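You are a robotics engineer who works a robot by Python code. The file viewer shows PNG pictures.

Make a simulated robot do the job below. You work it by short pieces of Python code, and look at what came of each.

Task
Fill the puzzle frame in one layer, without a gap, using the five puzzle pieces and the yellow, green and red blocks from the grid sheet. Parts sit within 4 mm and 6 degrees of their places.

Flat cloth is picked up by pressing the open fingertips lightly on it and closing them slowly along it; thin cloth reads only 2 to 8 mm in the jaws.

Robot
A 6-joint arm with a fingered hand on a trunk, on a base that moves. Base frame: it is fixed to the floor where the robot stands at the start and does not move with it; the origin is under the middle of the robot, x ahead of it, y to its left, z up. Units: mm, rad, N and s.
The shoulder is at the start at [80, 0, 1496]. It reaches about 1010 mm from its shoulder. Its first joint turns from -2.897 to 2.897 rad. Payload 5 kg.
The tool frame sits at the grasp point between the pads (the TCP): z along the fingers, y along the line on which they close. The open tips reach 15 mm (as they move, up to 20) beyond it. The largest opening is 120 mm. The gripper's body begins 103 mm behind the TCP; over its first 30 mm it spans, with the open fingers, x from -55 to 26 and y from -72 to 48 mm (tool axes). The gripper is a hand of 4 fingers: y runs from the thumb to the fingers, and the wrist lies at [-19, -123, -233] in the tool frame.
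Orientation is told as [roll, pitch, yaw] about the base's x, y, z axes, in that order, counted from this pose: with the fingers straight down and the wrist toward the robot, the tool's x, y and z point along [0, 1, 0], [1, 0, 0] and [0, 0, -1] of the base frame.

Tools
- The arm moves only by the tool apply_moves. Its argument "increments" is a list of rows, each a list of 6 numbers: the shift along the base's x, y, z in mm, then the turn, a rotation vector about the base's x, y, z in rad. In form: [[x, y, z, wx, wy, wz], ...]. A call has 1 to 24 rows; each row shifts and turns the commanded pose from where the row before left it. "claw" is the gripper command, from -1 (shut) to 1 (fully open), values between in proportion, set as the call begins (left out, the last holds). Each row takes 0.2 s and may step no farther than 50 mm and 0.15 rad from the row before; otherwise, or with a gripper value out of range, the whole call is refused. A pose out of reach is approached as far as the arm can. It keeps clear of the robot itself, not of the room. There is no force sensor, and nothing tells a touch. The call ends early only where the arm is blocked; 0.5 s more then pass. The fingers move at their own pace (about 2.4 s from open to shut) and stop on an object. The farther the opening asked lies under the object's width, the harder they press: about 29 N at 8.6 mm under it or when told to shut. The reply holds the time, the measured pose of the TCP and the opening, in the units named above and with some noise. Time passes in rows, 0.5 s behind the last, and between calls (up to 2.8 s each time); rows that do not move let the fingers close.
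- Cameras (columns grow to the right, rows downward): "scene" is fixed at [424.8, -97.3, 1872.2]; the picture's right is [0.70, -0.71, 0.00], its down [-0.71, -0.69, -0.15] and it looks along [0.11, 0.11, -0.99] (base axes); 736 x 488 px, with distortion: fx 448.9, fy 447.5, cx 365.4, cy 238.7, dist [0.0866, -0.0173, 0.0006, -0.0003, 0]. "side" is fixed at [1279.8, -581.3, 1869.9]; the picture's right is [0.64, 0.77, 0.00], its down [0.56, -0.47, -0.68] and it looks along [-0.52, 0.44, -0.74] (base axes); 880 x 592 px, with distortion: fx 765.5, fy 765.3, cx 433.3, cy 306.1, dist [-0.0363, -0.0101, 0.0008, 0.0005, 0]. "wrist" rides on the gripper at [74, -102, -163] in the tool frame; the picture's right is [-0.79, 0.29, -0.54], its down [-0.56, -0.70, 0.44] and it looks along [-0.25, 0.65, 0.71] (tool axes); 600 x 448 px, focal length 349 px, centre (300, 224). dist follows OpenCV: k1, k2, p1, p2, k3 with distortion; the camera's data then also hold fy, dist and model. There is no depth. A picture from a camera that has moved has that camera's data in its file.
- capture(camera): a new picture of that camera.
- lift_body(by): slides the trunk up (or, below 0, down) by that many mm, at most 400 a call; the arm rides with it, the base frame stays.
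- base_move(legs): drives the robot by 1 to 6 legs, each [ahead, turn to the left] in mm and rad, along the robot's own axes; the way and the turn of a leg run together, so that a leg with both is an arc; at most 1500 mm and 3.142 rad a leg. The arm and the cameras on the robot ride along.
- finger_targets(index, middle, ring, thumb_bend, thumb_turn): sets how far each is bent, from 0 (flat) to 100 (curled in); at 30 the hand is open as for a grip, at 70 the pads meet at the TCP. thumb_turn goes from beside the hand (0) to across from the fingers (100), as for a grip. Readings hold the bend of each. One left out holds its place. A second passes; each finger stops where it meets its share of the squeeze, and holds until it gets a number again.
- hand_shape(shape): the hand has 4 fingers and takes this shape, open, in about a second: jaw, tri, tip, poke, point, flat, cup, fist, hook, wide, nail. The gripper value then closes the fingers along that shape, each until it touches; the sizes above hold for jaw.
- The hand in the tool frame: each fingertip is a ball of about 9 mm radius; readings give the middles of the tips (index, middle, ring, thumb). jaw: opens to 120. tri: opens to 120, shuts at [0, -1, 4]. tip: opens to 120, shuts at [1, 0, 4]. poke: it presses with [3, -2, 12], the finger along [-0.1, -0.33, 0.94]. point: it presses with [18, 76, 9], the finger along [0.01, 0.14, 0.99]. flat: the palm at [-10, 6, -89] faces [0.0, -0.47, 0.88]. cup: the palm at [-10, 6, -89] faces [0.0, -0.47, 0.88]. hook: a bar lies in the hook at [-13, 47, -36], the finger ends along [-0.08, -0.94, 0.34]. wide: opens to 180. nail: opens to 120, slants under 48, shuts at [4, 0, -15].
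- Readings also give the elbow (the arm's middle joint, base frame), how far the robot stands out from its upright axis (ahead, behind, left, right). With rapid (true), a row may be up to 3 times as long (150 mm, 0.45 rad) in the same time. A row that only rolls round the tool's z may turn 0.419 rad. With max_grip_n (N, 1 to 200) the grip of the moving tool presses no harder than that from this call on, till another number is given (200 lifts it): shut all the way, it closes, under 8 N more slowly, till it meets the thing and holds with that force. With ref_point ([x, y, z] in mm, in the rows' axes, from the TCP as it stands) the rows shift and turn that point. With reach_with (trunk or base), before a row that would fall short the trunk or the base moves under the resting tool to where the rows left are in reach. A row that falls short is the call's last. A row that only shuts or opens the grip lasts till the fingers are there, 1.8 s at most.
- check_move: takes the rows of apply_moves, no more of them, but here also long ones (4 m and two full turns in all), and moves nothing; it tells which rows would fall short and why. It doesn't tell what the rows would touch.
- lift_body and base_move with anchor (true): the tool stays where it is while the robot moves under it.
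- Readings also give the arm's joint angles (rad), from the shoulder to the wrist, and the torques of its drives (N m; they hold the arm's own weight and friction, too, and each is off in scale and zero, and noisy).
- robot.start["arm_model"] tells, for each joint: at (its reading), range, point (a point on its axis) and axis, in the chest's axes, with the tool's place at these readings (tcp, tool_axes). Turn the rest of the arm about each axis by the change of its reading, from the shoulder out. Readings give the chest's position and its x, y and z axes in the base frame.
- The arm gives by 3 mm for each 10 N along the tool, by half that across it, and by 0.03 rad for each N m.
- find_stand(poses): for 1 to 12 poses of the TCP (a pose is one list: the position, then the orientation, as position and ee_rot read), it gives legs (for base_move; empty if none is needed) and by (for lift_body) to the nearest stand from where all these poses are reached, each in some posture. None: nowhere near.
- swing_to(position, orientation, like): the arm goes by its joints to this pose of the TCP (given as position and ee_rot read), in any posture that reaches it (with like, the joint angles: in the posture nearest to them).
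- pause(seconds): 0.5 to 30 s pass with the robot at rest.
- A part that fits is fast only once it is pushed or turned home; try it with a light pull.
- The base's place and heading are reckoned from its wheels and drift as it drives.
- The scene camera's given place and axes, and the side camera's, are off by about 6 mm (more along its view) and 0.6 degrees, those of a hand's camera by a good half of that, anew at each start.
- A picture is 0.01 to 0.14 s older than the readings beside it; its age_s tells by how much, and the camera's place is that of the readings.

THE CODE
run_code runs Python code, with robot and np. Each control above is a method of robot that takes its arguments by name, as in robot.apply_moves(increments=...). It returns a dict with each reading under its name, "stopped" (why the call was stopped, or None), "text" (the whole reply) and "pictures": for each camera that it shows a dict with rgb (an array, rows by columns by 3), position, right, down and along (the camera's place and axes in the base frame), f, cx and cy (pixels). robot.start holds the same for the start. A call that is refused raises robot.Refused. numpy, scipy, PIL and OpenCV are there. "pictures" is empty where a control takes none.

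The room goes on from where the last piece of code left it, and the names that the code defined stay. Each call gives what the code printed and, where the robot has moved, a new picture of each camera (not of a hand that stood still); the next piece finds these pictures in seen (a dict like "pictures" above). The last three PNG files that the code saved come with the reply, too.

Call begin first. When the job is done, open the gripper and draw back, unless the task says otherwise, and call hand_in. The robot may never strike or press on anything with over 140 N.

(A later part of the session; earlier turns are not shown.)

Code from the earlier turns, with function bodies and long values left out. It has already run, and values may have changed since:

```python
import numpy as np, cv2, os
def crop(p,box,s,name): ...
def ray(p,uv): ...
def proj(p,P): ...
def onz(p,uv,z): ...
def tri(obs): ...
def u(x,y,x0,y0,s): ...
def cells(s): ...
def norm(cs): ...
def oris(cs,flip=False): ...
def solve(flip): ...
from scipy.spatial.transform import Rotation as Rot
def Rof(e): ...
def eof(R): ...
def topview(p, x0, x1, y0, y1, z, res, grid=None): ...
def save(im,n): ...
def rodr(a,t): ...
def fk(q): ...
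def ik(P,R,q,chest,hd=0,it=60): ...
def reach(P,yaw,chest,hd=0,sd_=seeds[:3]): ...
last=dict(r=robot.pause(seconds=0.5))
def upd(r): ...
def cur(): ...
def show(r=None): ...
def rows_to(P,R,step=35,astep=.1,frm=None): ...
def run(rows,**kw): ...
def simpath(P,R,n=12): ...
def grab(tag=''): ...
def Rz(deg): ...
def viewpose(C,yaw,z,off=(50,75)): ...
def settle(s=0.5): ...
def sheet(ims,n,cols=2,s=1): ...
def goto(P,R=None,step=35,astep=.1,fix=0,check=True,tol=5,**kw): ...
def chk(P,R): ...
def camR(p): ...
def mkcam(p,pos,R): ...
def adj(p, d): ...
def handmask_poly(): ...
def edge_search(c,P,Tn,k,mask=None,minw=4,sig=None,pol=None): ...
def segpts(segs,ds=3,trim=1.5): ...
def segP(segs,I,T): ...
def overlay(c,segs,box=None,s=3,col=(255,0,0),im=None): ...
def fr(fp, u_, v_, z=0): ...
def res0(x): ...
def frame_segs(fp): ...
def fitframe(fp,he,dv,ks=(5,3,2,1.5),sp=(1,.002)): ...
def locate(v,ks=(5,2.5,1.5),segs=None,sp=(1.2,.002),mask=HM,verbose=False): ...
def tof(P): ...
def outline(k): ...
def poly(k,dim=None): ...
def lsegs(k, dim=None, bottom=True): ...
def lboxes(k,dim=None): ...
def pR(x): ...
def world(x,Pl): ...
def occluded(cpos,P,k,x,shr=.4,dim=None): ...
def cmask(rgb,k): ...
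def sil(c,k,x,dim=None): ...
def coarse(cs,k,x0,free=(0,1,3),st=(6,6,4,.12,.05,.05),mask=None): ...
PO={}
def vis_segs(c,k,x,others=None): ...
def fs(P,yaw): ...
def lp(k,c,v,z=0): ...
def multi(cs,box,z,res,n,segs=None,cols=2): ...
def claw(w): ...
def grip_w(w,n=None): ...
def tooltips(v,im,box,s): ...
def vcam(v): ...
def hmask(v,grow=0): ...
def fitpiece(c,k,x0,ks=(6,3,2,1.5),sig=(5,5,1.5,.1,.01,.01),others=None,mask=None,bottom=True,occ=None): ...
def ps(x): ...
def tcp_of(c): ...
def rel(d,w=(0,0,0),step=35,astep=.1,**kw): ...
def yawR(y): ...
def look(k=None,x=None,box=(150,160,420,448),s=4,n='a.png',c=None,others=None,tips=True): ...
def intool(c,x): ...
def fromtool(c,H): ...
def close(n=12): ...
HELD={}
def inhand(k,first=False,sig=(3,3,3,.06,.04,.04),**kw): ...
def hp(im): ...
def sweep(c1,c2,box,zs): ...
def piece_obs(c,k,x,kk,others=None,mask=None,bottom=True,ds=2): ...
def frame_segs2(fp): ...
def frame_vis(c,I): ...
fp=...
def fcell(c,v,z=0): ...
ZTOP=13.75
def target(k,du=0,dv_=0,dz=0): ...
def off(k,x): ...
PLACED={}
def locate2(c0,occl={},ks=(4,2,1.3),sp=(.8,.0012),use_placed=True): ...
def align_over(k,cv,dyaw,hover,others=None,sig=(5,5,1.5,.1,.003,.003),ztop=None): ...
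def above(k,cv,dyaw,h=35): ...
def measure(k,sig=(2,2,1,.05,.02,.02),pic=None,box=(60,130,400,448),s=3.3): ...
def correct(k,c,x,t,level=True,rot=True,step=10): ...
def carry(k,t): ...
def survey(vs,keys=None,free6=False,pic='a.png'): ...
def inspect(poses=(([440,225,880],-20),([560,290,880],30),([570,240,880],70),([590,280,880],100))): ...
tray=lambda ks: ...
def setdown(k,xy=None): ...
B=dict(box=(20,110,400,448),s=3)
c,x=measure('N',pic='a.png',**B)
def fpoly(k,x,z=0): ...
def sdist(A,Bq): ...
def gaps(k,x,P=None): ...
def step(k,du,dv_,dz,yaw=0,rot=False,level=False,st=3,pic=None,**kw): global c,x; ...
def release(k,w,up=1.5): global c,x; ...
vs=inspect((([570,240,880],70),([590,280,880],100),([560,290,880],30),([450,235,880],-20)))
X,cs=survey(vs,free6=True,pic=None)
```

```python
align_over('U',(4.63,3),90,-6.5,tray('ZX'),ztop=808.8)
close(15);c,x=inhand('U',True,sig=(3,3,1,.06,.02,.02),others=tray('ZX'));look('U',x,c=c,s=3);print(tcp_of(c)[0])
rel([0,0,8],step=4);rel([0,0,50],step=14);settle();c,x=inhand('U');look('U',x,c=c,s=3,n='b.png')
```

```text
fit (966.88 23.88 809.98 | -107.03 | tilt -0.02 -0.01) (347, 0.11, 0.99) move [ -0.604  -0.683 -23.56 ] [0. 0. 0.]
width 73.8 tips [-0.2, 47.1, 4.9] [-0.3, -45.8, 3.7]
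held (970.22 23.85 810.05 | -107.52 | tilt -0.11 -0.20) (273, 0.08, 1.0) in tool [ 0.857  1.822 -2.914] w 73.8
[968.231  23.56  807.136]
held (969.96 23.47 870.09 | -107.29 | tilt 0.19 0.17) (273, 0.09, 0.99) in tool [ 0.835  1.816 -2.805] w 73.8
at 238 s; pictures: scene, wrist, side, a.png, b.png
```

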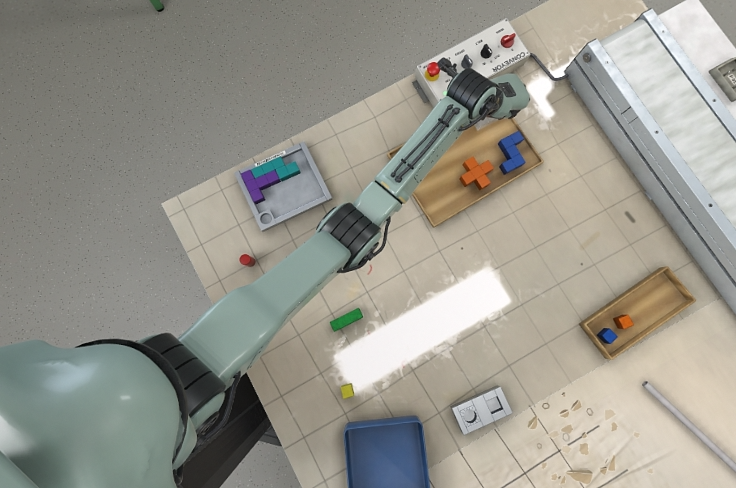

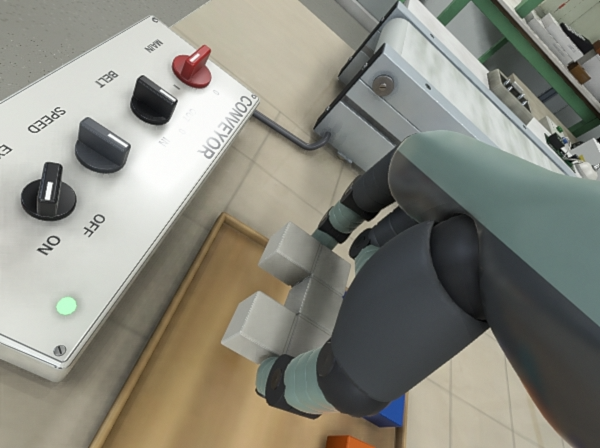

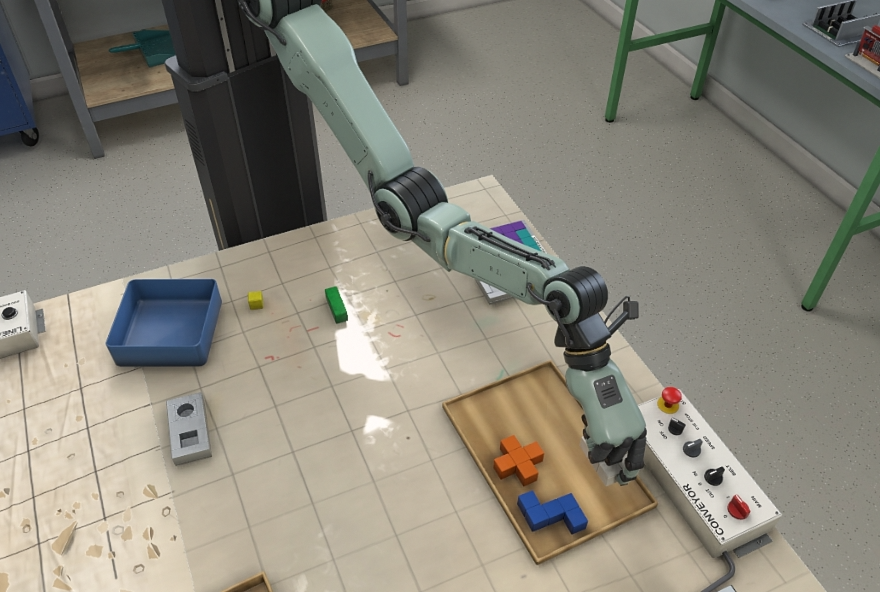

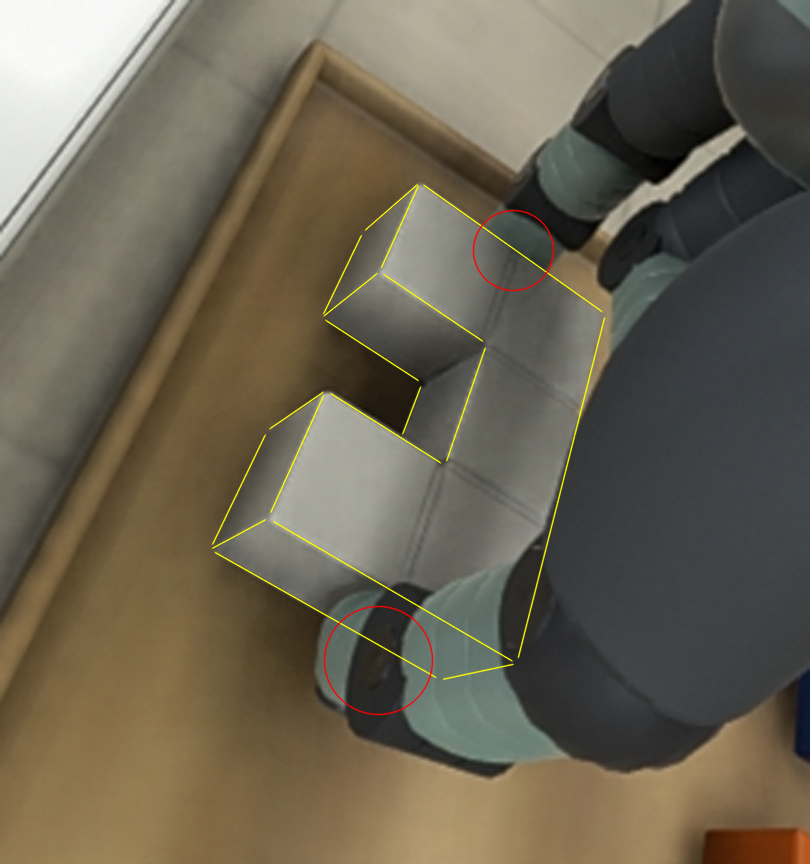

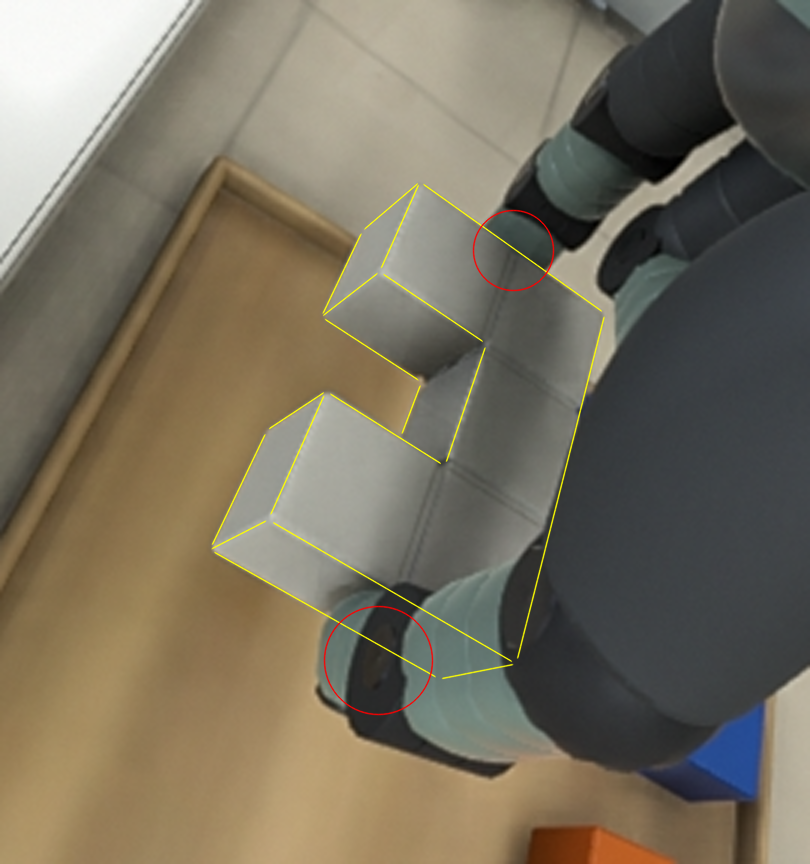

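```python
ANCH={}
def measure(k,sig=(2,2,1,.05,.02,.02),pic=None,box=(20,110,400,448),s=3):
    c0=vcam(grab(k));x0=fromtool(c0,HELD[k]);c=locate2(c0,{k:x0})
    def occ(c,P): return P[:,2]<fp[2]+.5
    x=fitpiece(c,k,fromtool(c,HELD[k]),ks=(4,2.5,1.5),sig=sig,others=PLACED,occ=occ)
    raw=intool(c,x)[0]
    if k in ANCH and sig[2]<=1:
        d=x[:3]-c['position'];x[:3]+=d/abs(d[2])*np.clip(ANCH[k]-raw[2],-2,2)*.7
    HELD[k]=intool(c,x);PO[k]=x
    print(k,off(k,x),fitpiece.info,'frame',c['info'],c['d'][:3].round(1),'tool raw',raw.round(2))
    if pic:
        im=overlay(c,vis_segs(c,k,x,PLACED),box,s,(255,255,0))
        for q in (proj(c,c['used'])-box[:2]+.5)*s-.5: cv2.circle(im,(int(round(q[0])),int(round(q[1]))),1,(255,0,0),-1)
        save(im,pic)
    return c,x
ANCH['U']=-2.6
goto([780,0,865],-10,step=25,astep=.08)
upd(robot.lift_body(by=90,anchor=True));inhand('U')
goto([660,150,860],50,step=25,astep=.08);settle();inhand('U')
carry('U',target('U',.3,-1,40));show()
c,x=measure('U',pic='a.png');print(gaps('U',x))
```

```text
held (781.66 1.53 866.66 | -100.43 | tilt -0.14 0.43) (274, 0.09, 1.0) in tool [ 0.806  1.899 -2.672] w 73.5
held (661.82 153.02 861.50 | -39.99 | tilt -0.13 0.69) (268, 0.08, 1.0) in tool [ 0.636  2.271 -2.051] w 73.5
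t 248.3 P [570.6, 262.9, 850.8] rot [-0.23 -0.52 70.42] w 73.4 q [-0.38, 0.005, 0.0, 1.883, 0.478, -1.435, -0.806] elb [234.7, 13.7, 1013.3] chest [117.3, -0.3, 1421.5]
U du 0.23 dv -2.25 dz 40.69 yaw 0.33 tilt 0.18 0.05 (271, 0.11, 1.0) frame (158, 426, 0.13) [-0.1  0.3 -0.3] tool raw [ 0.55  2.2  -2.68]
{'c5': 0.79, 'r0': 3.12, 'N': 0.17}
at 248 s; pictures: scene, wrist, side, a.png
```

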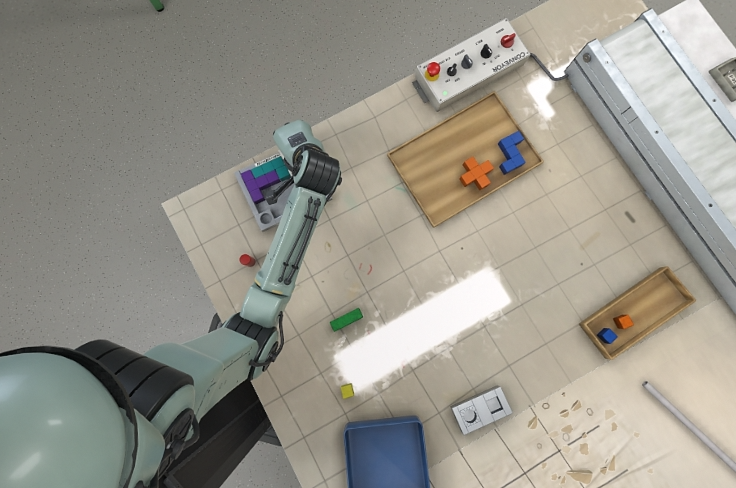

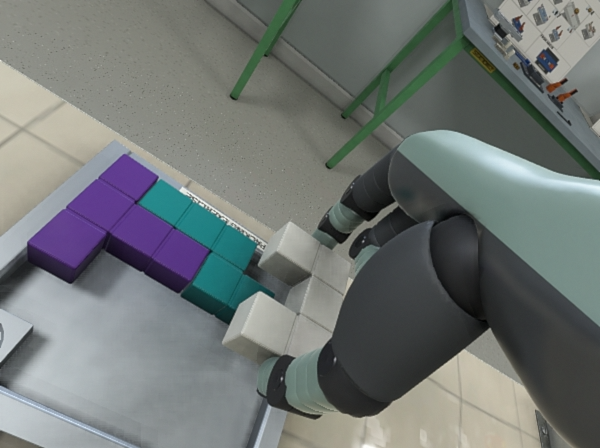

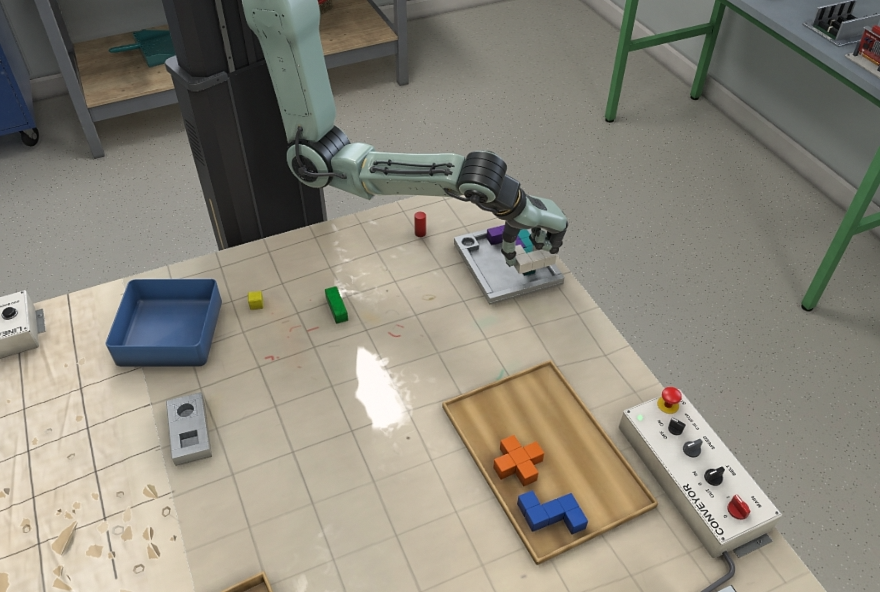

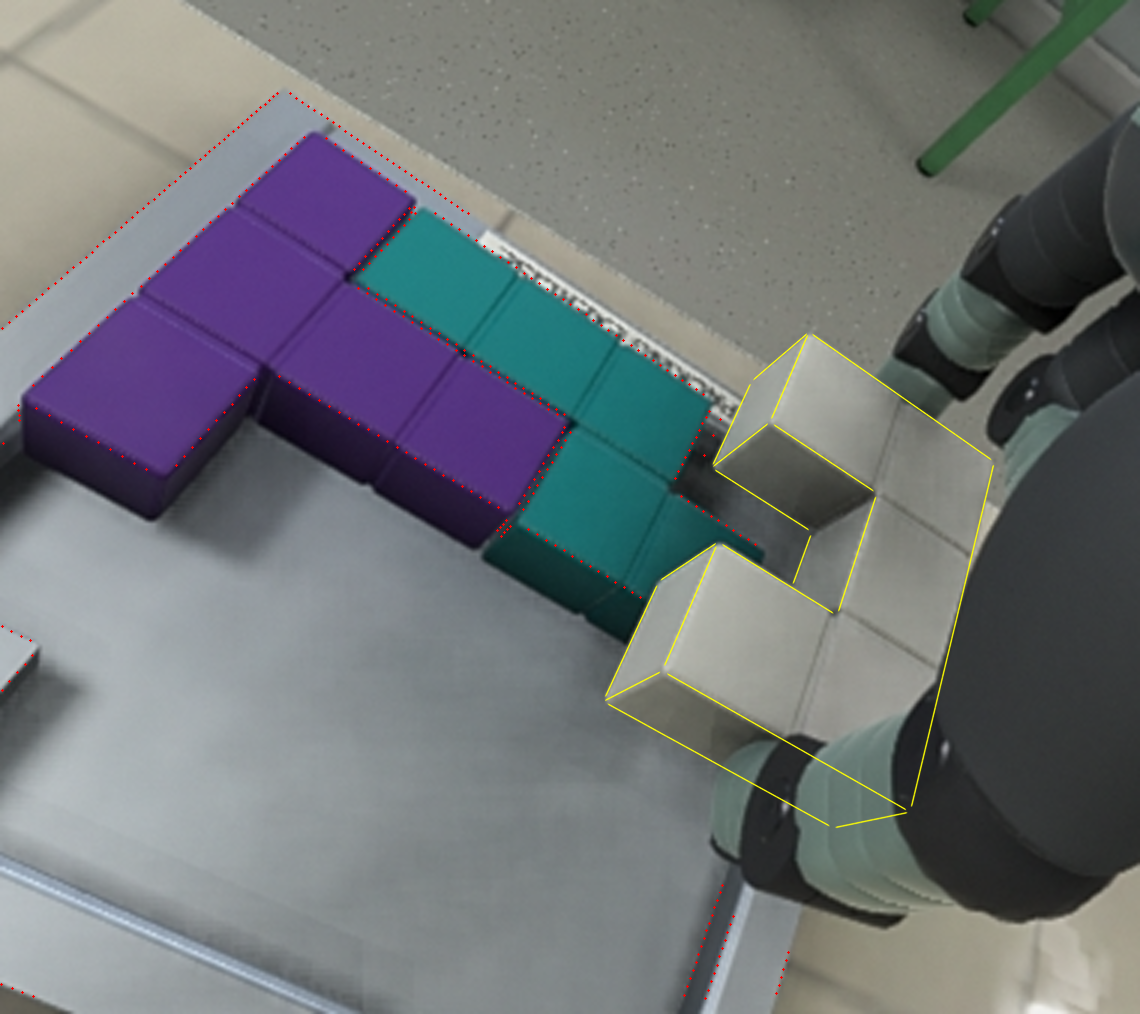

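```python
def down(k,dz,st=2,pic=None):
    global c,x
    rel([0,0,-dz],step=st);settle();c,x=measure(k,pic=pic);print('   gaps',gaps(k,x),'tcp z %.1f'%tcp_of(c)[0][2])
step('U',.4,-1,32,st=5);down('U',2.5);down('U',2.5,pic='a.png')
```

```text
U du 0.08 dv -0.97 dz 32.44 yaw 0.35 tilt 0.11 -0.02 (272, 0.1, 0.99) frame (142, 411, 0.12) [ 0.  -0.1 -1.1] tool raw [ 0.63  2.1  -2.9 ]
   gaps {'c5': 0.89, 'r0': 1.86, 'N': 1.22} tcp z 842.8
U du 0.27 dv -0.20 dz 29.92 yaw -0.02 tilt 0.10 0.14 (267, 0.12, 1.0) frame (137, 406, 0.13) [0.2 0.7 0.5] tool raw [ 0.85  2.1  -2.89]
   gaps {'c5': 1.0, 'r0': 1.22, 'N': 0.42} tcp z 840.2
U du 1.28 dv -0.44 dz 26.97 yaw -0.04 tilt 0.03 0.13 (268, 0.09, 0.99) frame (135, 405, 0.13) [-0.1  0.5 -0.4] tool raw [ 0.94  2.06 -2.97]
   gaps {'c5': -0.03, 'r0': 1.49, 'N': 0.7} tcp z 837.3
at 252 s; pictures: scene, wrist, side, a.png
```

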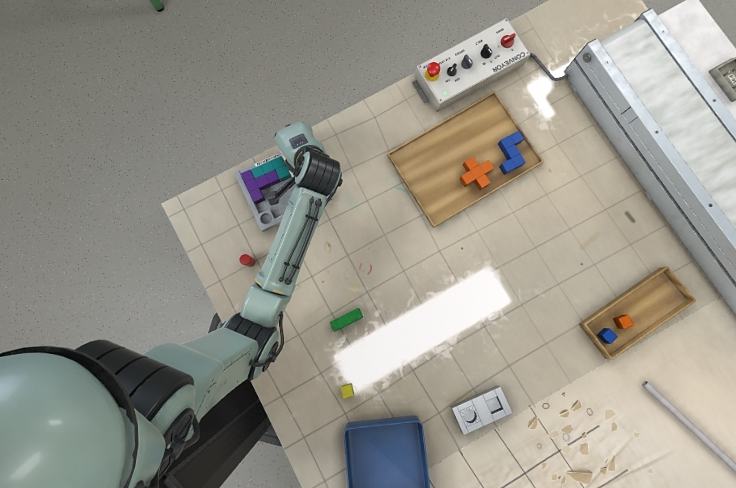

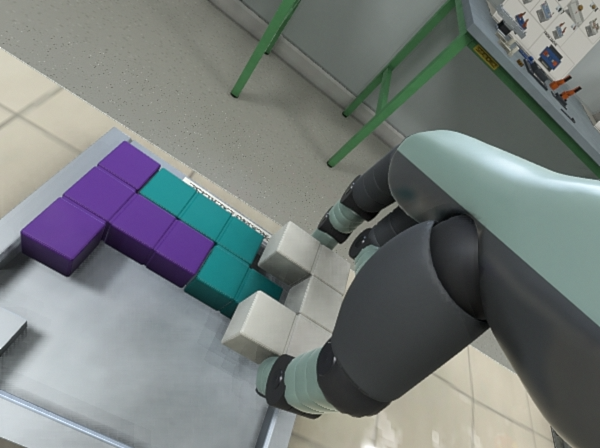

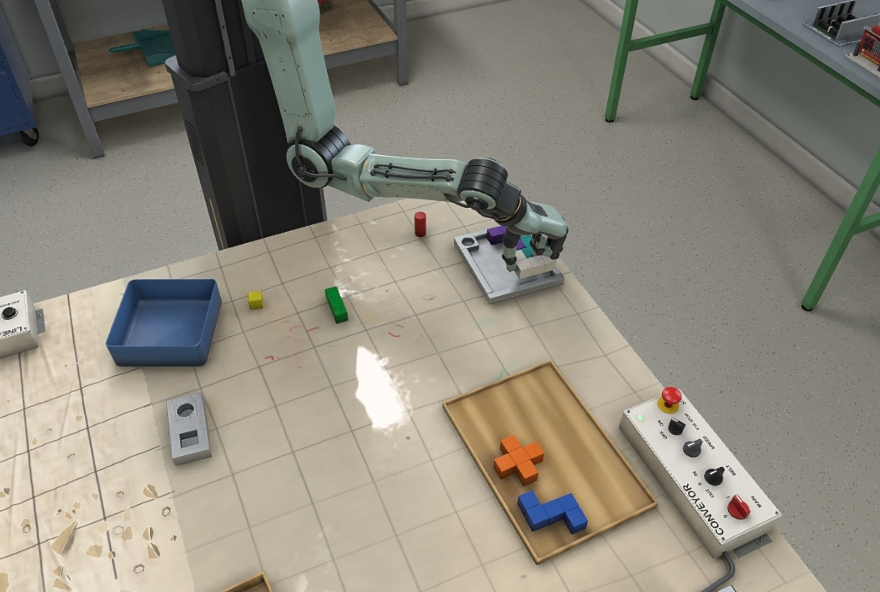

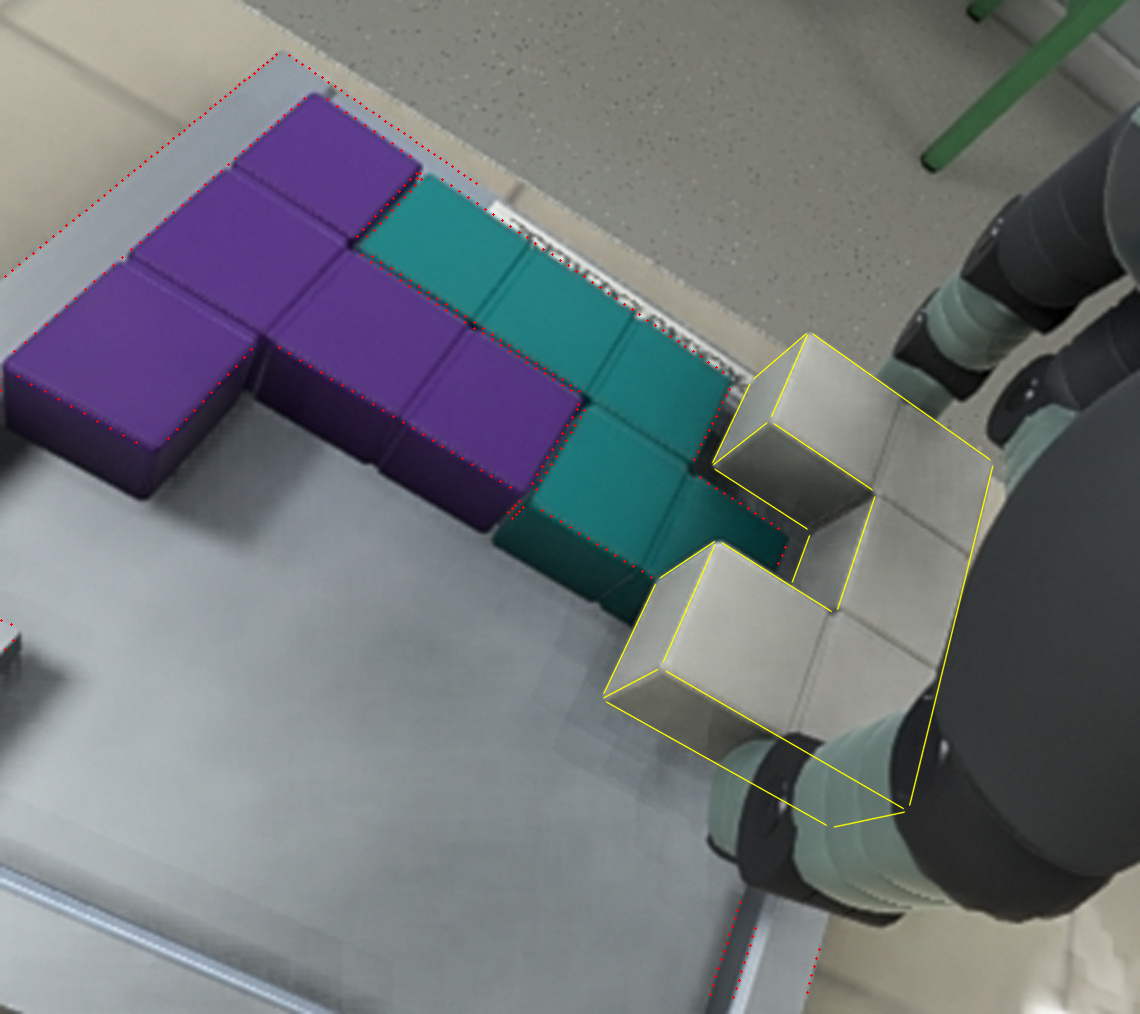

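```python
HIST=[]
def uvz(k,x): return tof(x[:3])-tof(target(k)[:3])
def fvec(d): return rodr([0,0,1],fp[3])@np.array(d,float)
def fstep(k,du,dv_,dz,st=2,pic=None,n=4,dyaw=0):
    global c,x,HIST
    est=np.mean(HIST[-n:],0);d=np.array([du,dv_,dz])-est
    w=np.array([0,0,np.radians(dyaw)]);P=tcp_of(c)[0];extra=Rot.from_rotvec(w).apply(P-x[:3])-(P-x[:3])
    rel(fvec(d)+extra,w,step=st);settle();HIST=[h+d for h in HIST]
    c,x=measure(k,pic=pic);HIST.append(uvz(k,x));print('   gaps',gaps(k,x),'tcp z %.1f'%tcp_of(c)[0][2],'w',last['r']['width'])
HIST=[np.array(a) for a in ([.08,-.97,27.44],[.27,-.2,27.42],[1.28,-.44,26.97])]
fstep('U',.4,-1,22)
if uvz('U',x)[2]<23.3: fstep('U',.1,-.7,14,st=3,pic='a.png')
```

```text
U du 0.90 dv -1.17 dz 21.80 yaw -0.04 tilt 0.03 0.12 (249, 0.09, 0.99) frame (115, 387, 0.14) [-0.9 -0.3 -0.2] tool raw [ 0.96  2.02 -3.05]
   gaps {'c5': 0.34, 'r0': 2.22, 'N': 1.38} tcp z 832.1 w 73.4
U du 1.01 dv -0.67 dz 12.80 yaw 0.83 tilt -0.25 1.34 (211, 0.17, 0.97) frame (101, 374, 0.12) [ 0.4 -0.1 -0.8] tool raw [ 1.06  2.23 -2.79]
   gaps {'c5': 0.23, 'r0': 1.54, 'N': 1.13} tcp z 823.1 w 73.4
at 255 s; pictures: scene, wrist, side, a.png
```

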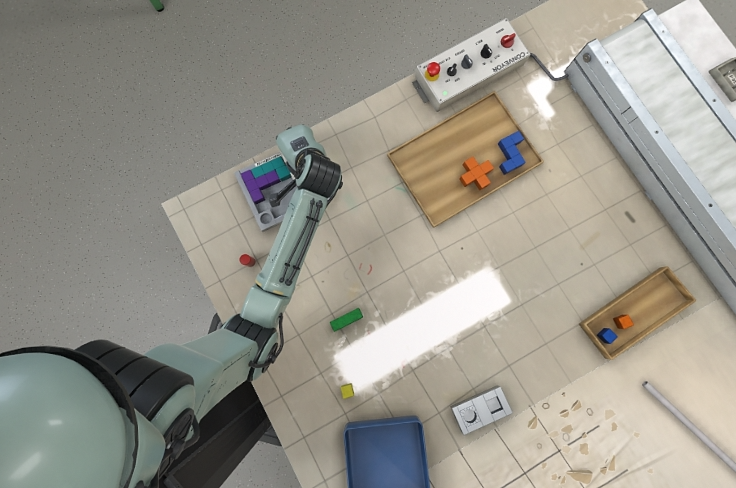

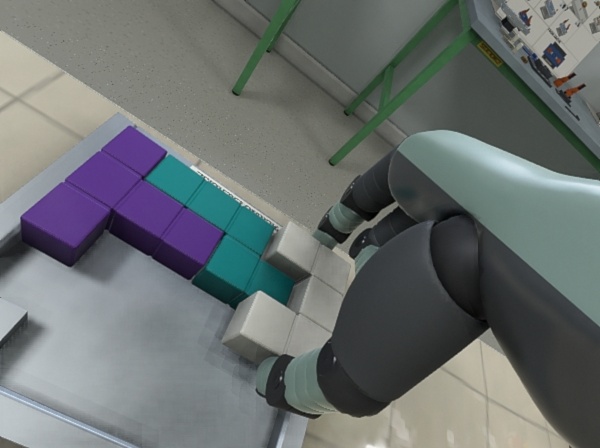

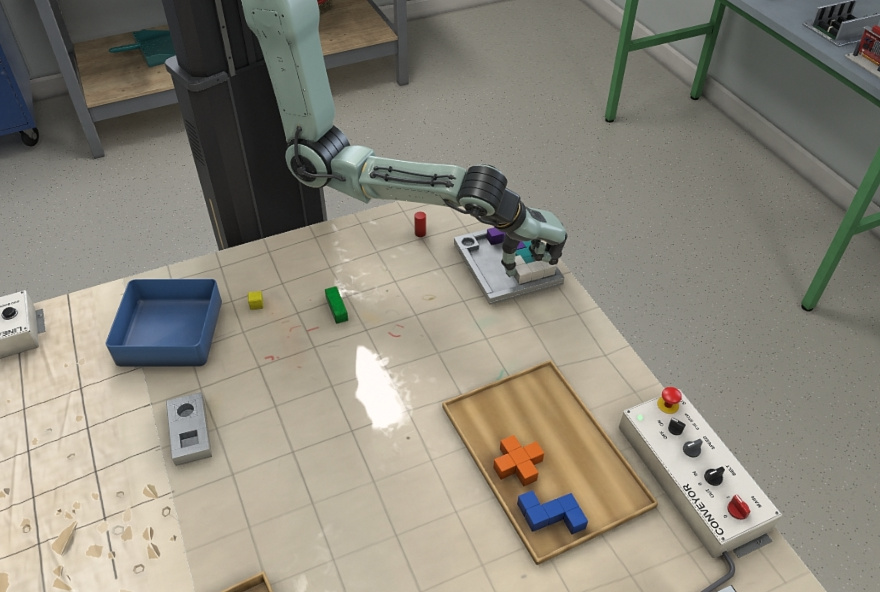

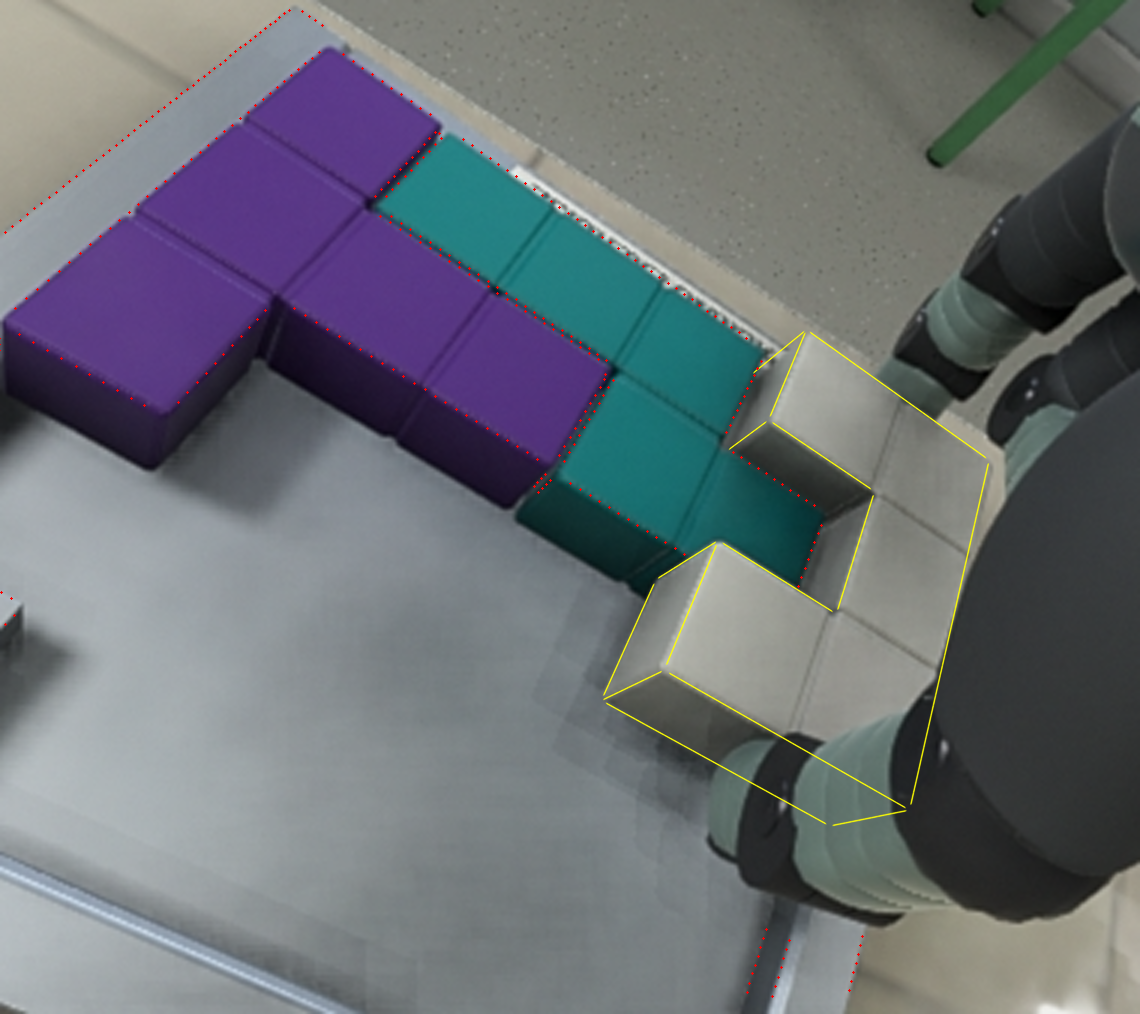

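```python
HIST=HIST[-3:]
fstep('U',-.1,-.4,6.6,pic='b.png')
```

```text
U du -0.39 dv -0.71 dz 5.87 yaw 0.42 tilt -0.29 1.25 (161, 0.13, 1.0) frame (103, 377, 0.13) [0.  0.4 0.6] tool raw [ 0.99  2.09 -2.84]
   gaps {'c5': 1.87, 'r0': 1.76, 'N': 0.59} tcp z 816.2 w 73.4
at 257 s; pictures: scene, wrist, side, b.png
```

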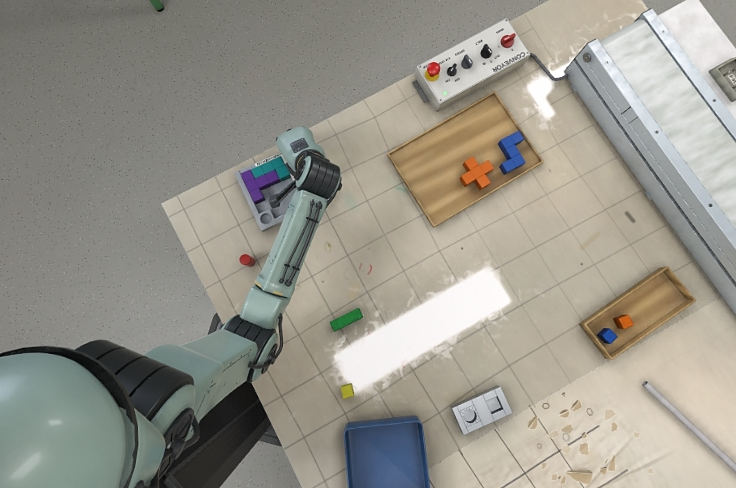

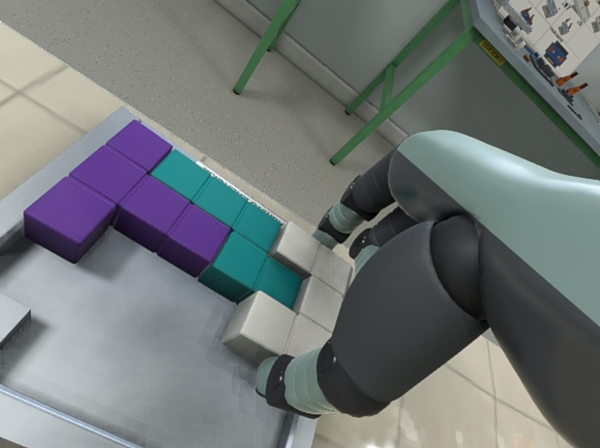

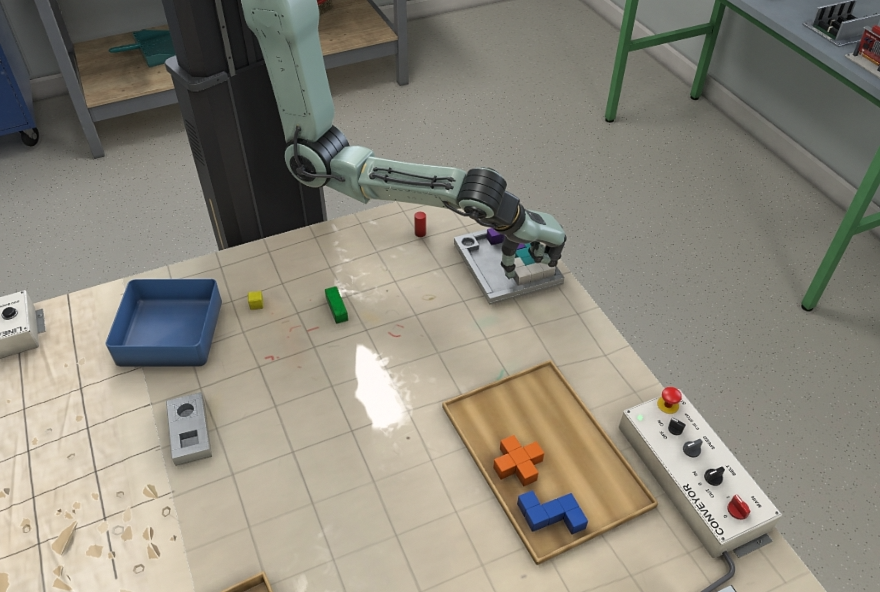

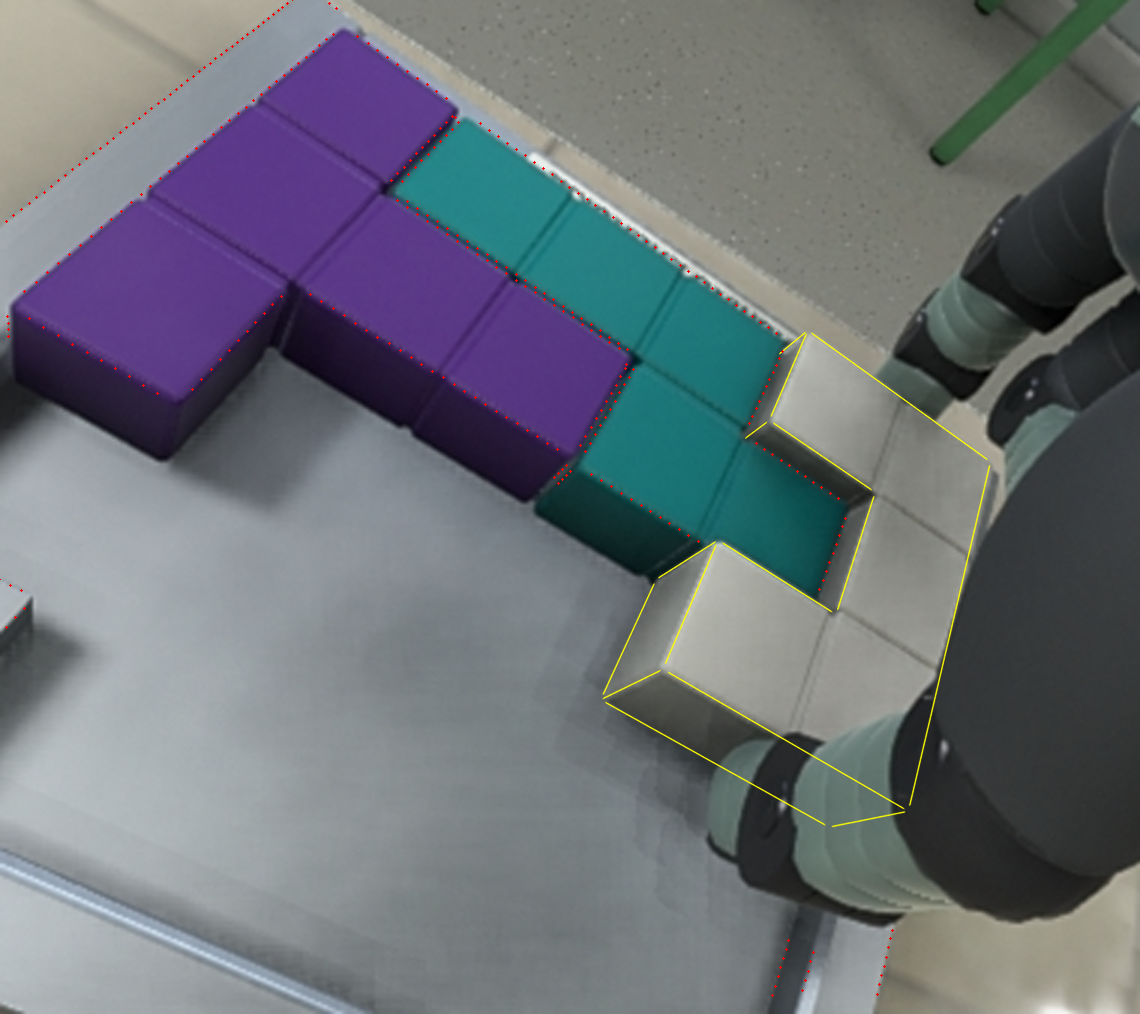

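```python
fstep('U',.3,.4,6.3)
release('U',86,up=0)
grip_w(36,12)
IP=(([570,240,880],70),([590,280,880],100),([530,250,890],25),([450,235,880],-20))
vs=inspect(IP);PLACED.update(survey(vs,pic=None)[0]);PLACED.update(survey(vs)[0])
for k in PLACED: print(k,gaps(k,PLACED[k]))
```

```text
U du 0.14 dv -0.05 dz 5.78 yaw 0.34 tilt -0.25 1.21 (163, 0.13, 0.99) frame (98, 372, 0.16) [ 0.6  0.6 -0.1] tool raw [ 1.    2.06 -2.85]
   gaps {'c5': 1.38, 'r0': 1.11, 'N': 0.46} tcp z 816.1 w 73.4
U du 0.05 dv -0.62 dz 0.48 yaw -0.12 tilt -0.11 0.42 (161, 0.1, 0.99) frame (79, 353, 0.17) [ 0.8  0.9 -0.2] tool raw [1.07 1.86 2.74]
T du -0.46 dv 0.04 dz -0.23 yaw -0.13 tilt -0.01 -0.00
N du -0.40 dv -0.41 dz 0.91 yaw -0.44 tilt -0.01 -2.03
U du 0.22 dv 0.34 dz -0.06 yaw -0.16 tilt 0.01 0.00
cam corr (world) [[-0.1, -1.0, 0.1], [-0.7, -0.1, -0.6], [0.8, 0.2, 0.2], [0.6, 0.3, 0.2]]
T du -0.45 dv 0.06 dz -0.23 yaw -0.14 tilt -0.01 -0.00
N du -0.73 dv -0.09 dz 1.36 yaw 0.25 tilt -0.00 -1.98
U du 0.23 dv 0.33 dz -0.06 yaw -0.19 tilt 0.01 0.00
cam corr (world) [[-0.0, -0.9, 0.1], [-0.7, -0.1, -0.6], [0.9, 0.0, 0.4], [0.6, 0.3, 0.1]]
T {'c0': 0.68, 'r0': 0.95, 'N': 1.06}
N {'r0': 1.07, 'T': 1.11, 'U': 1.09}
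U {'c5': 0.86, 'r0': 0.65, 'N': 1.09}
at 274 s; pictures: scene, wrist, side, a.png
```

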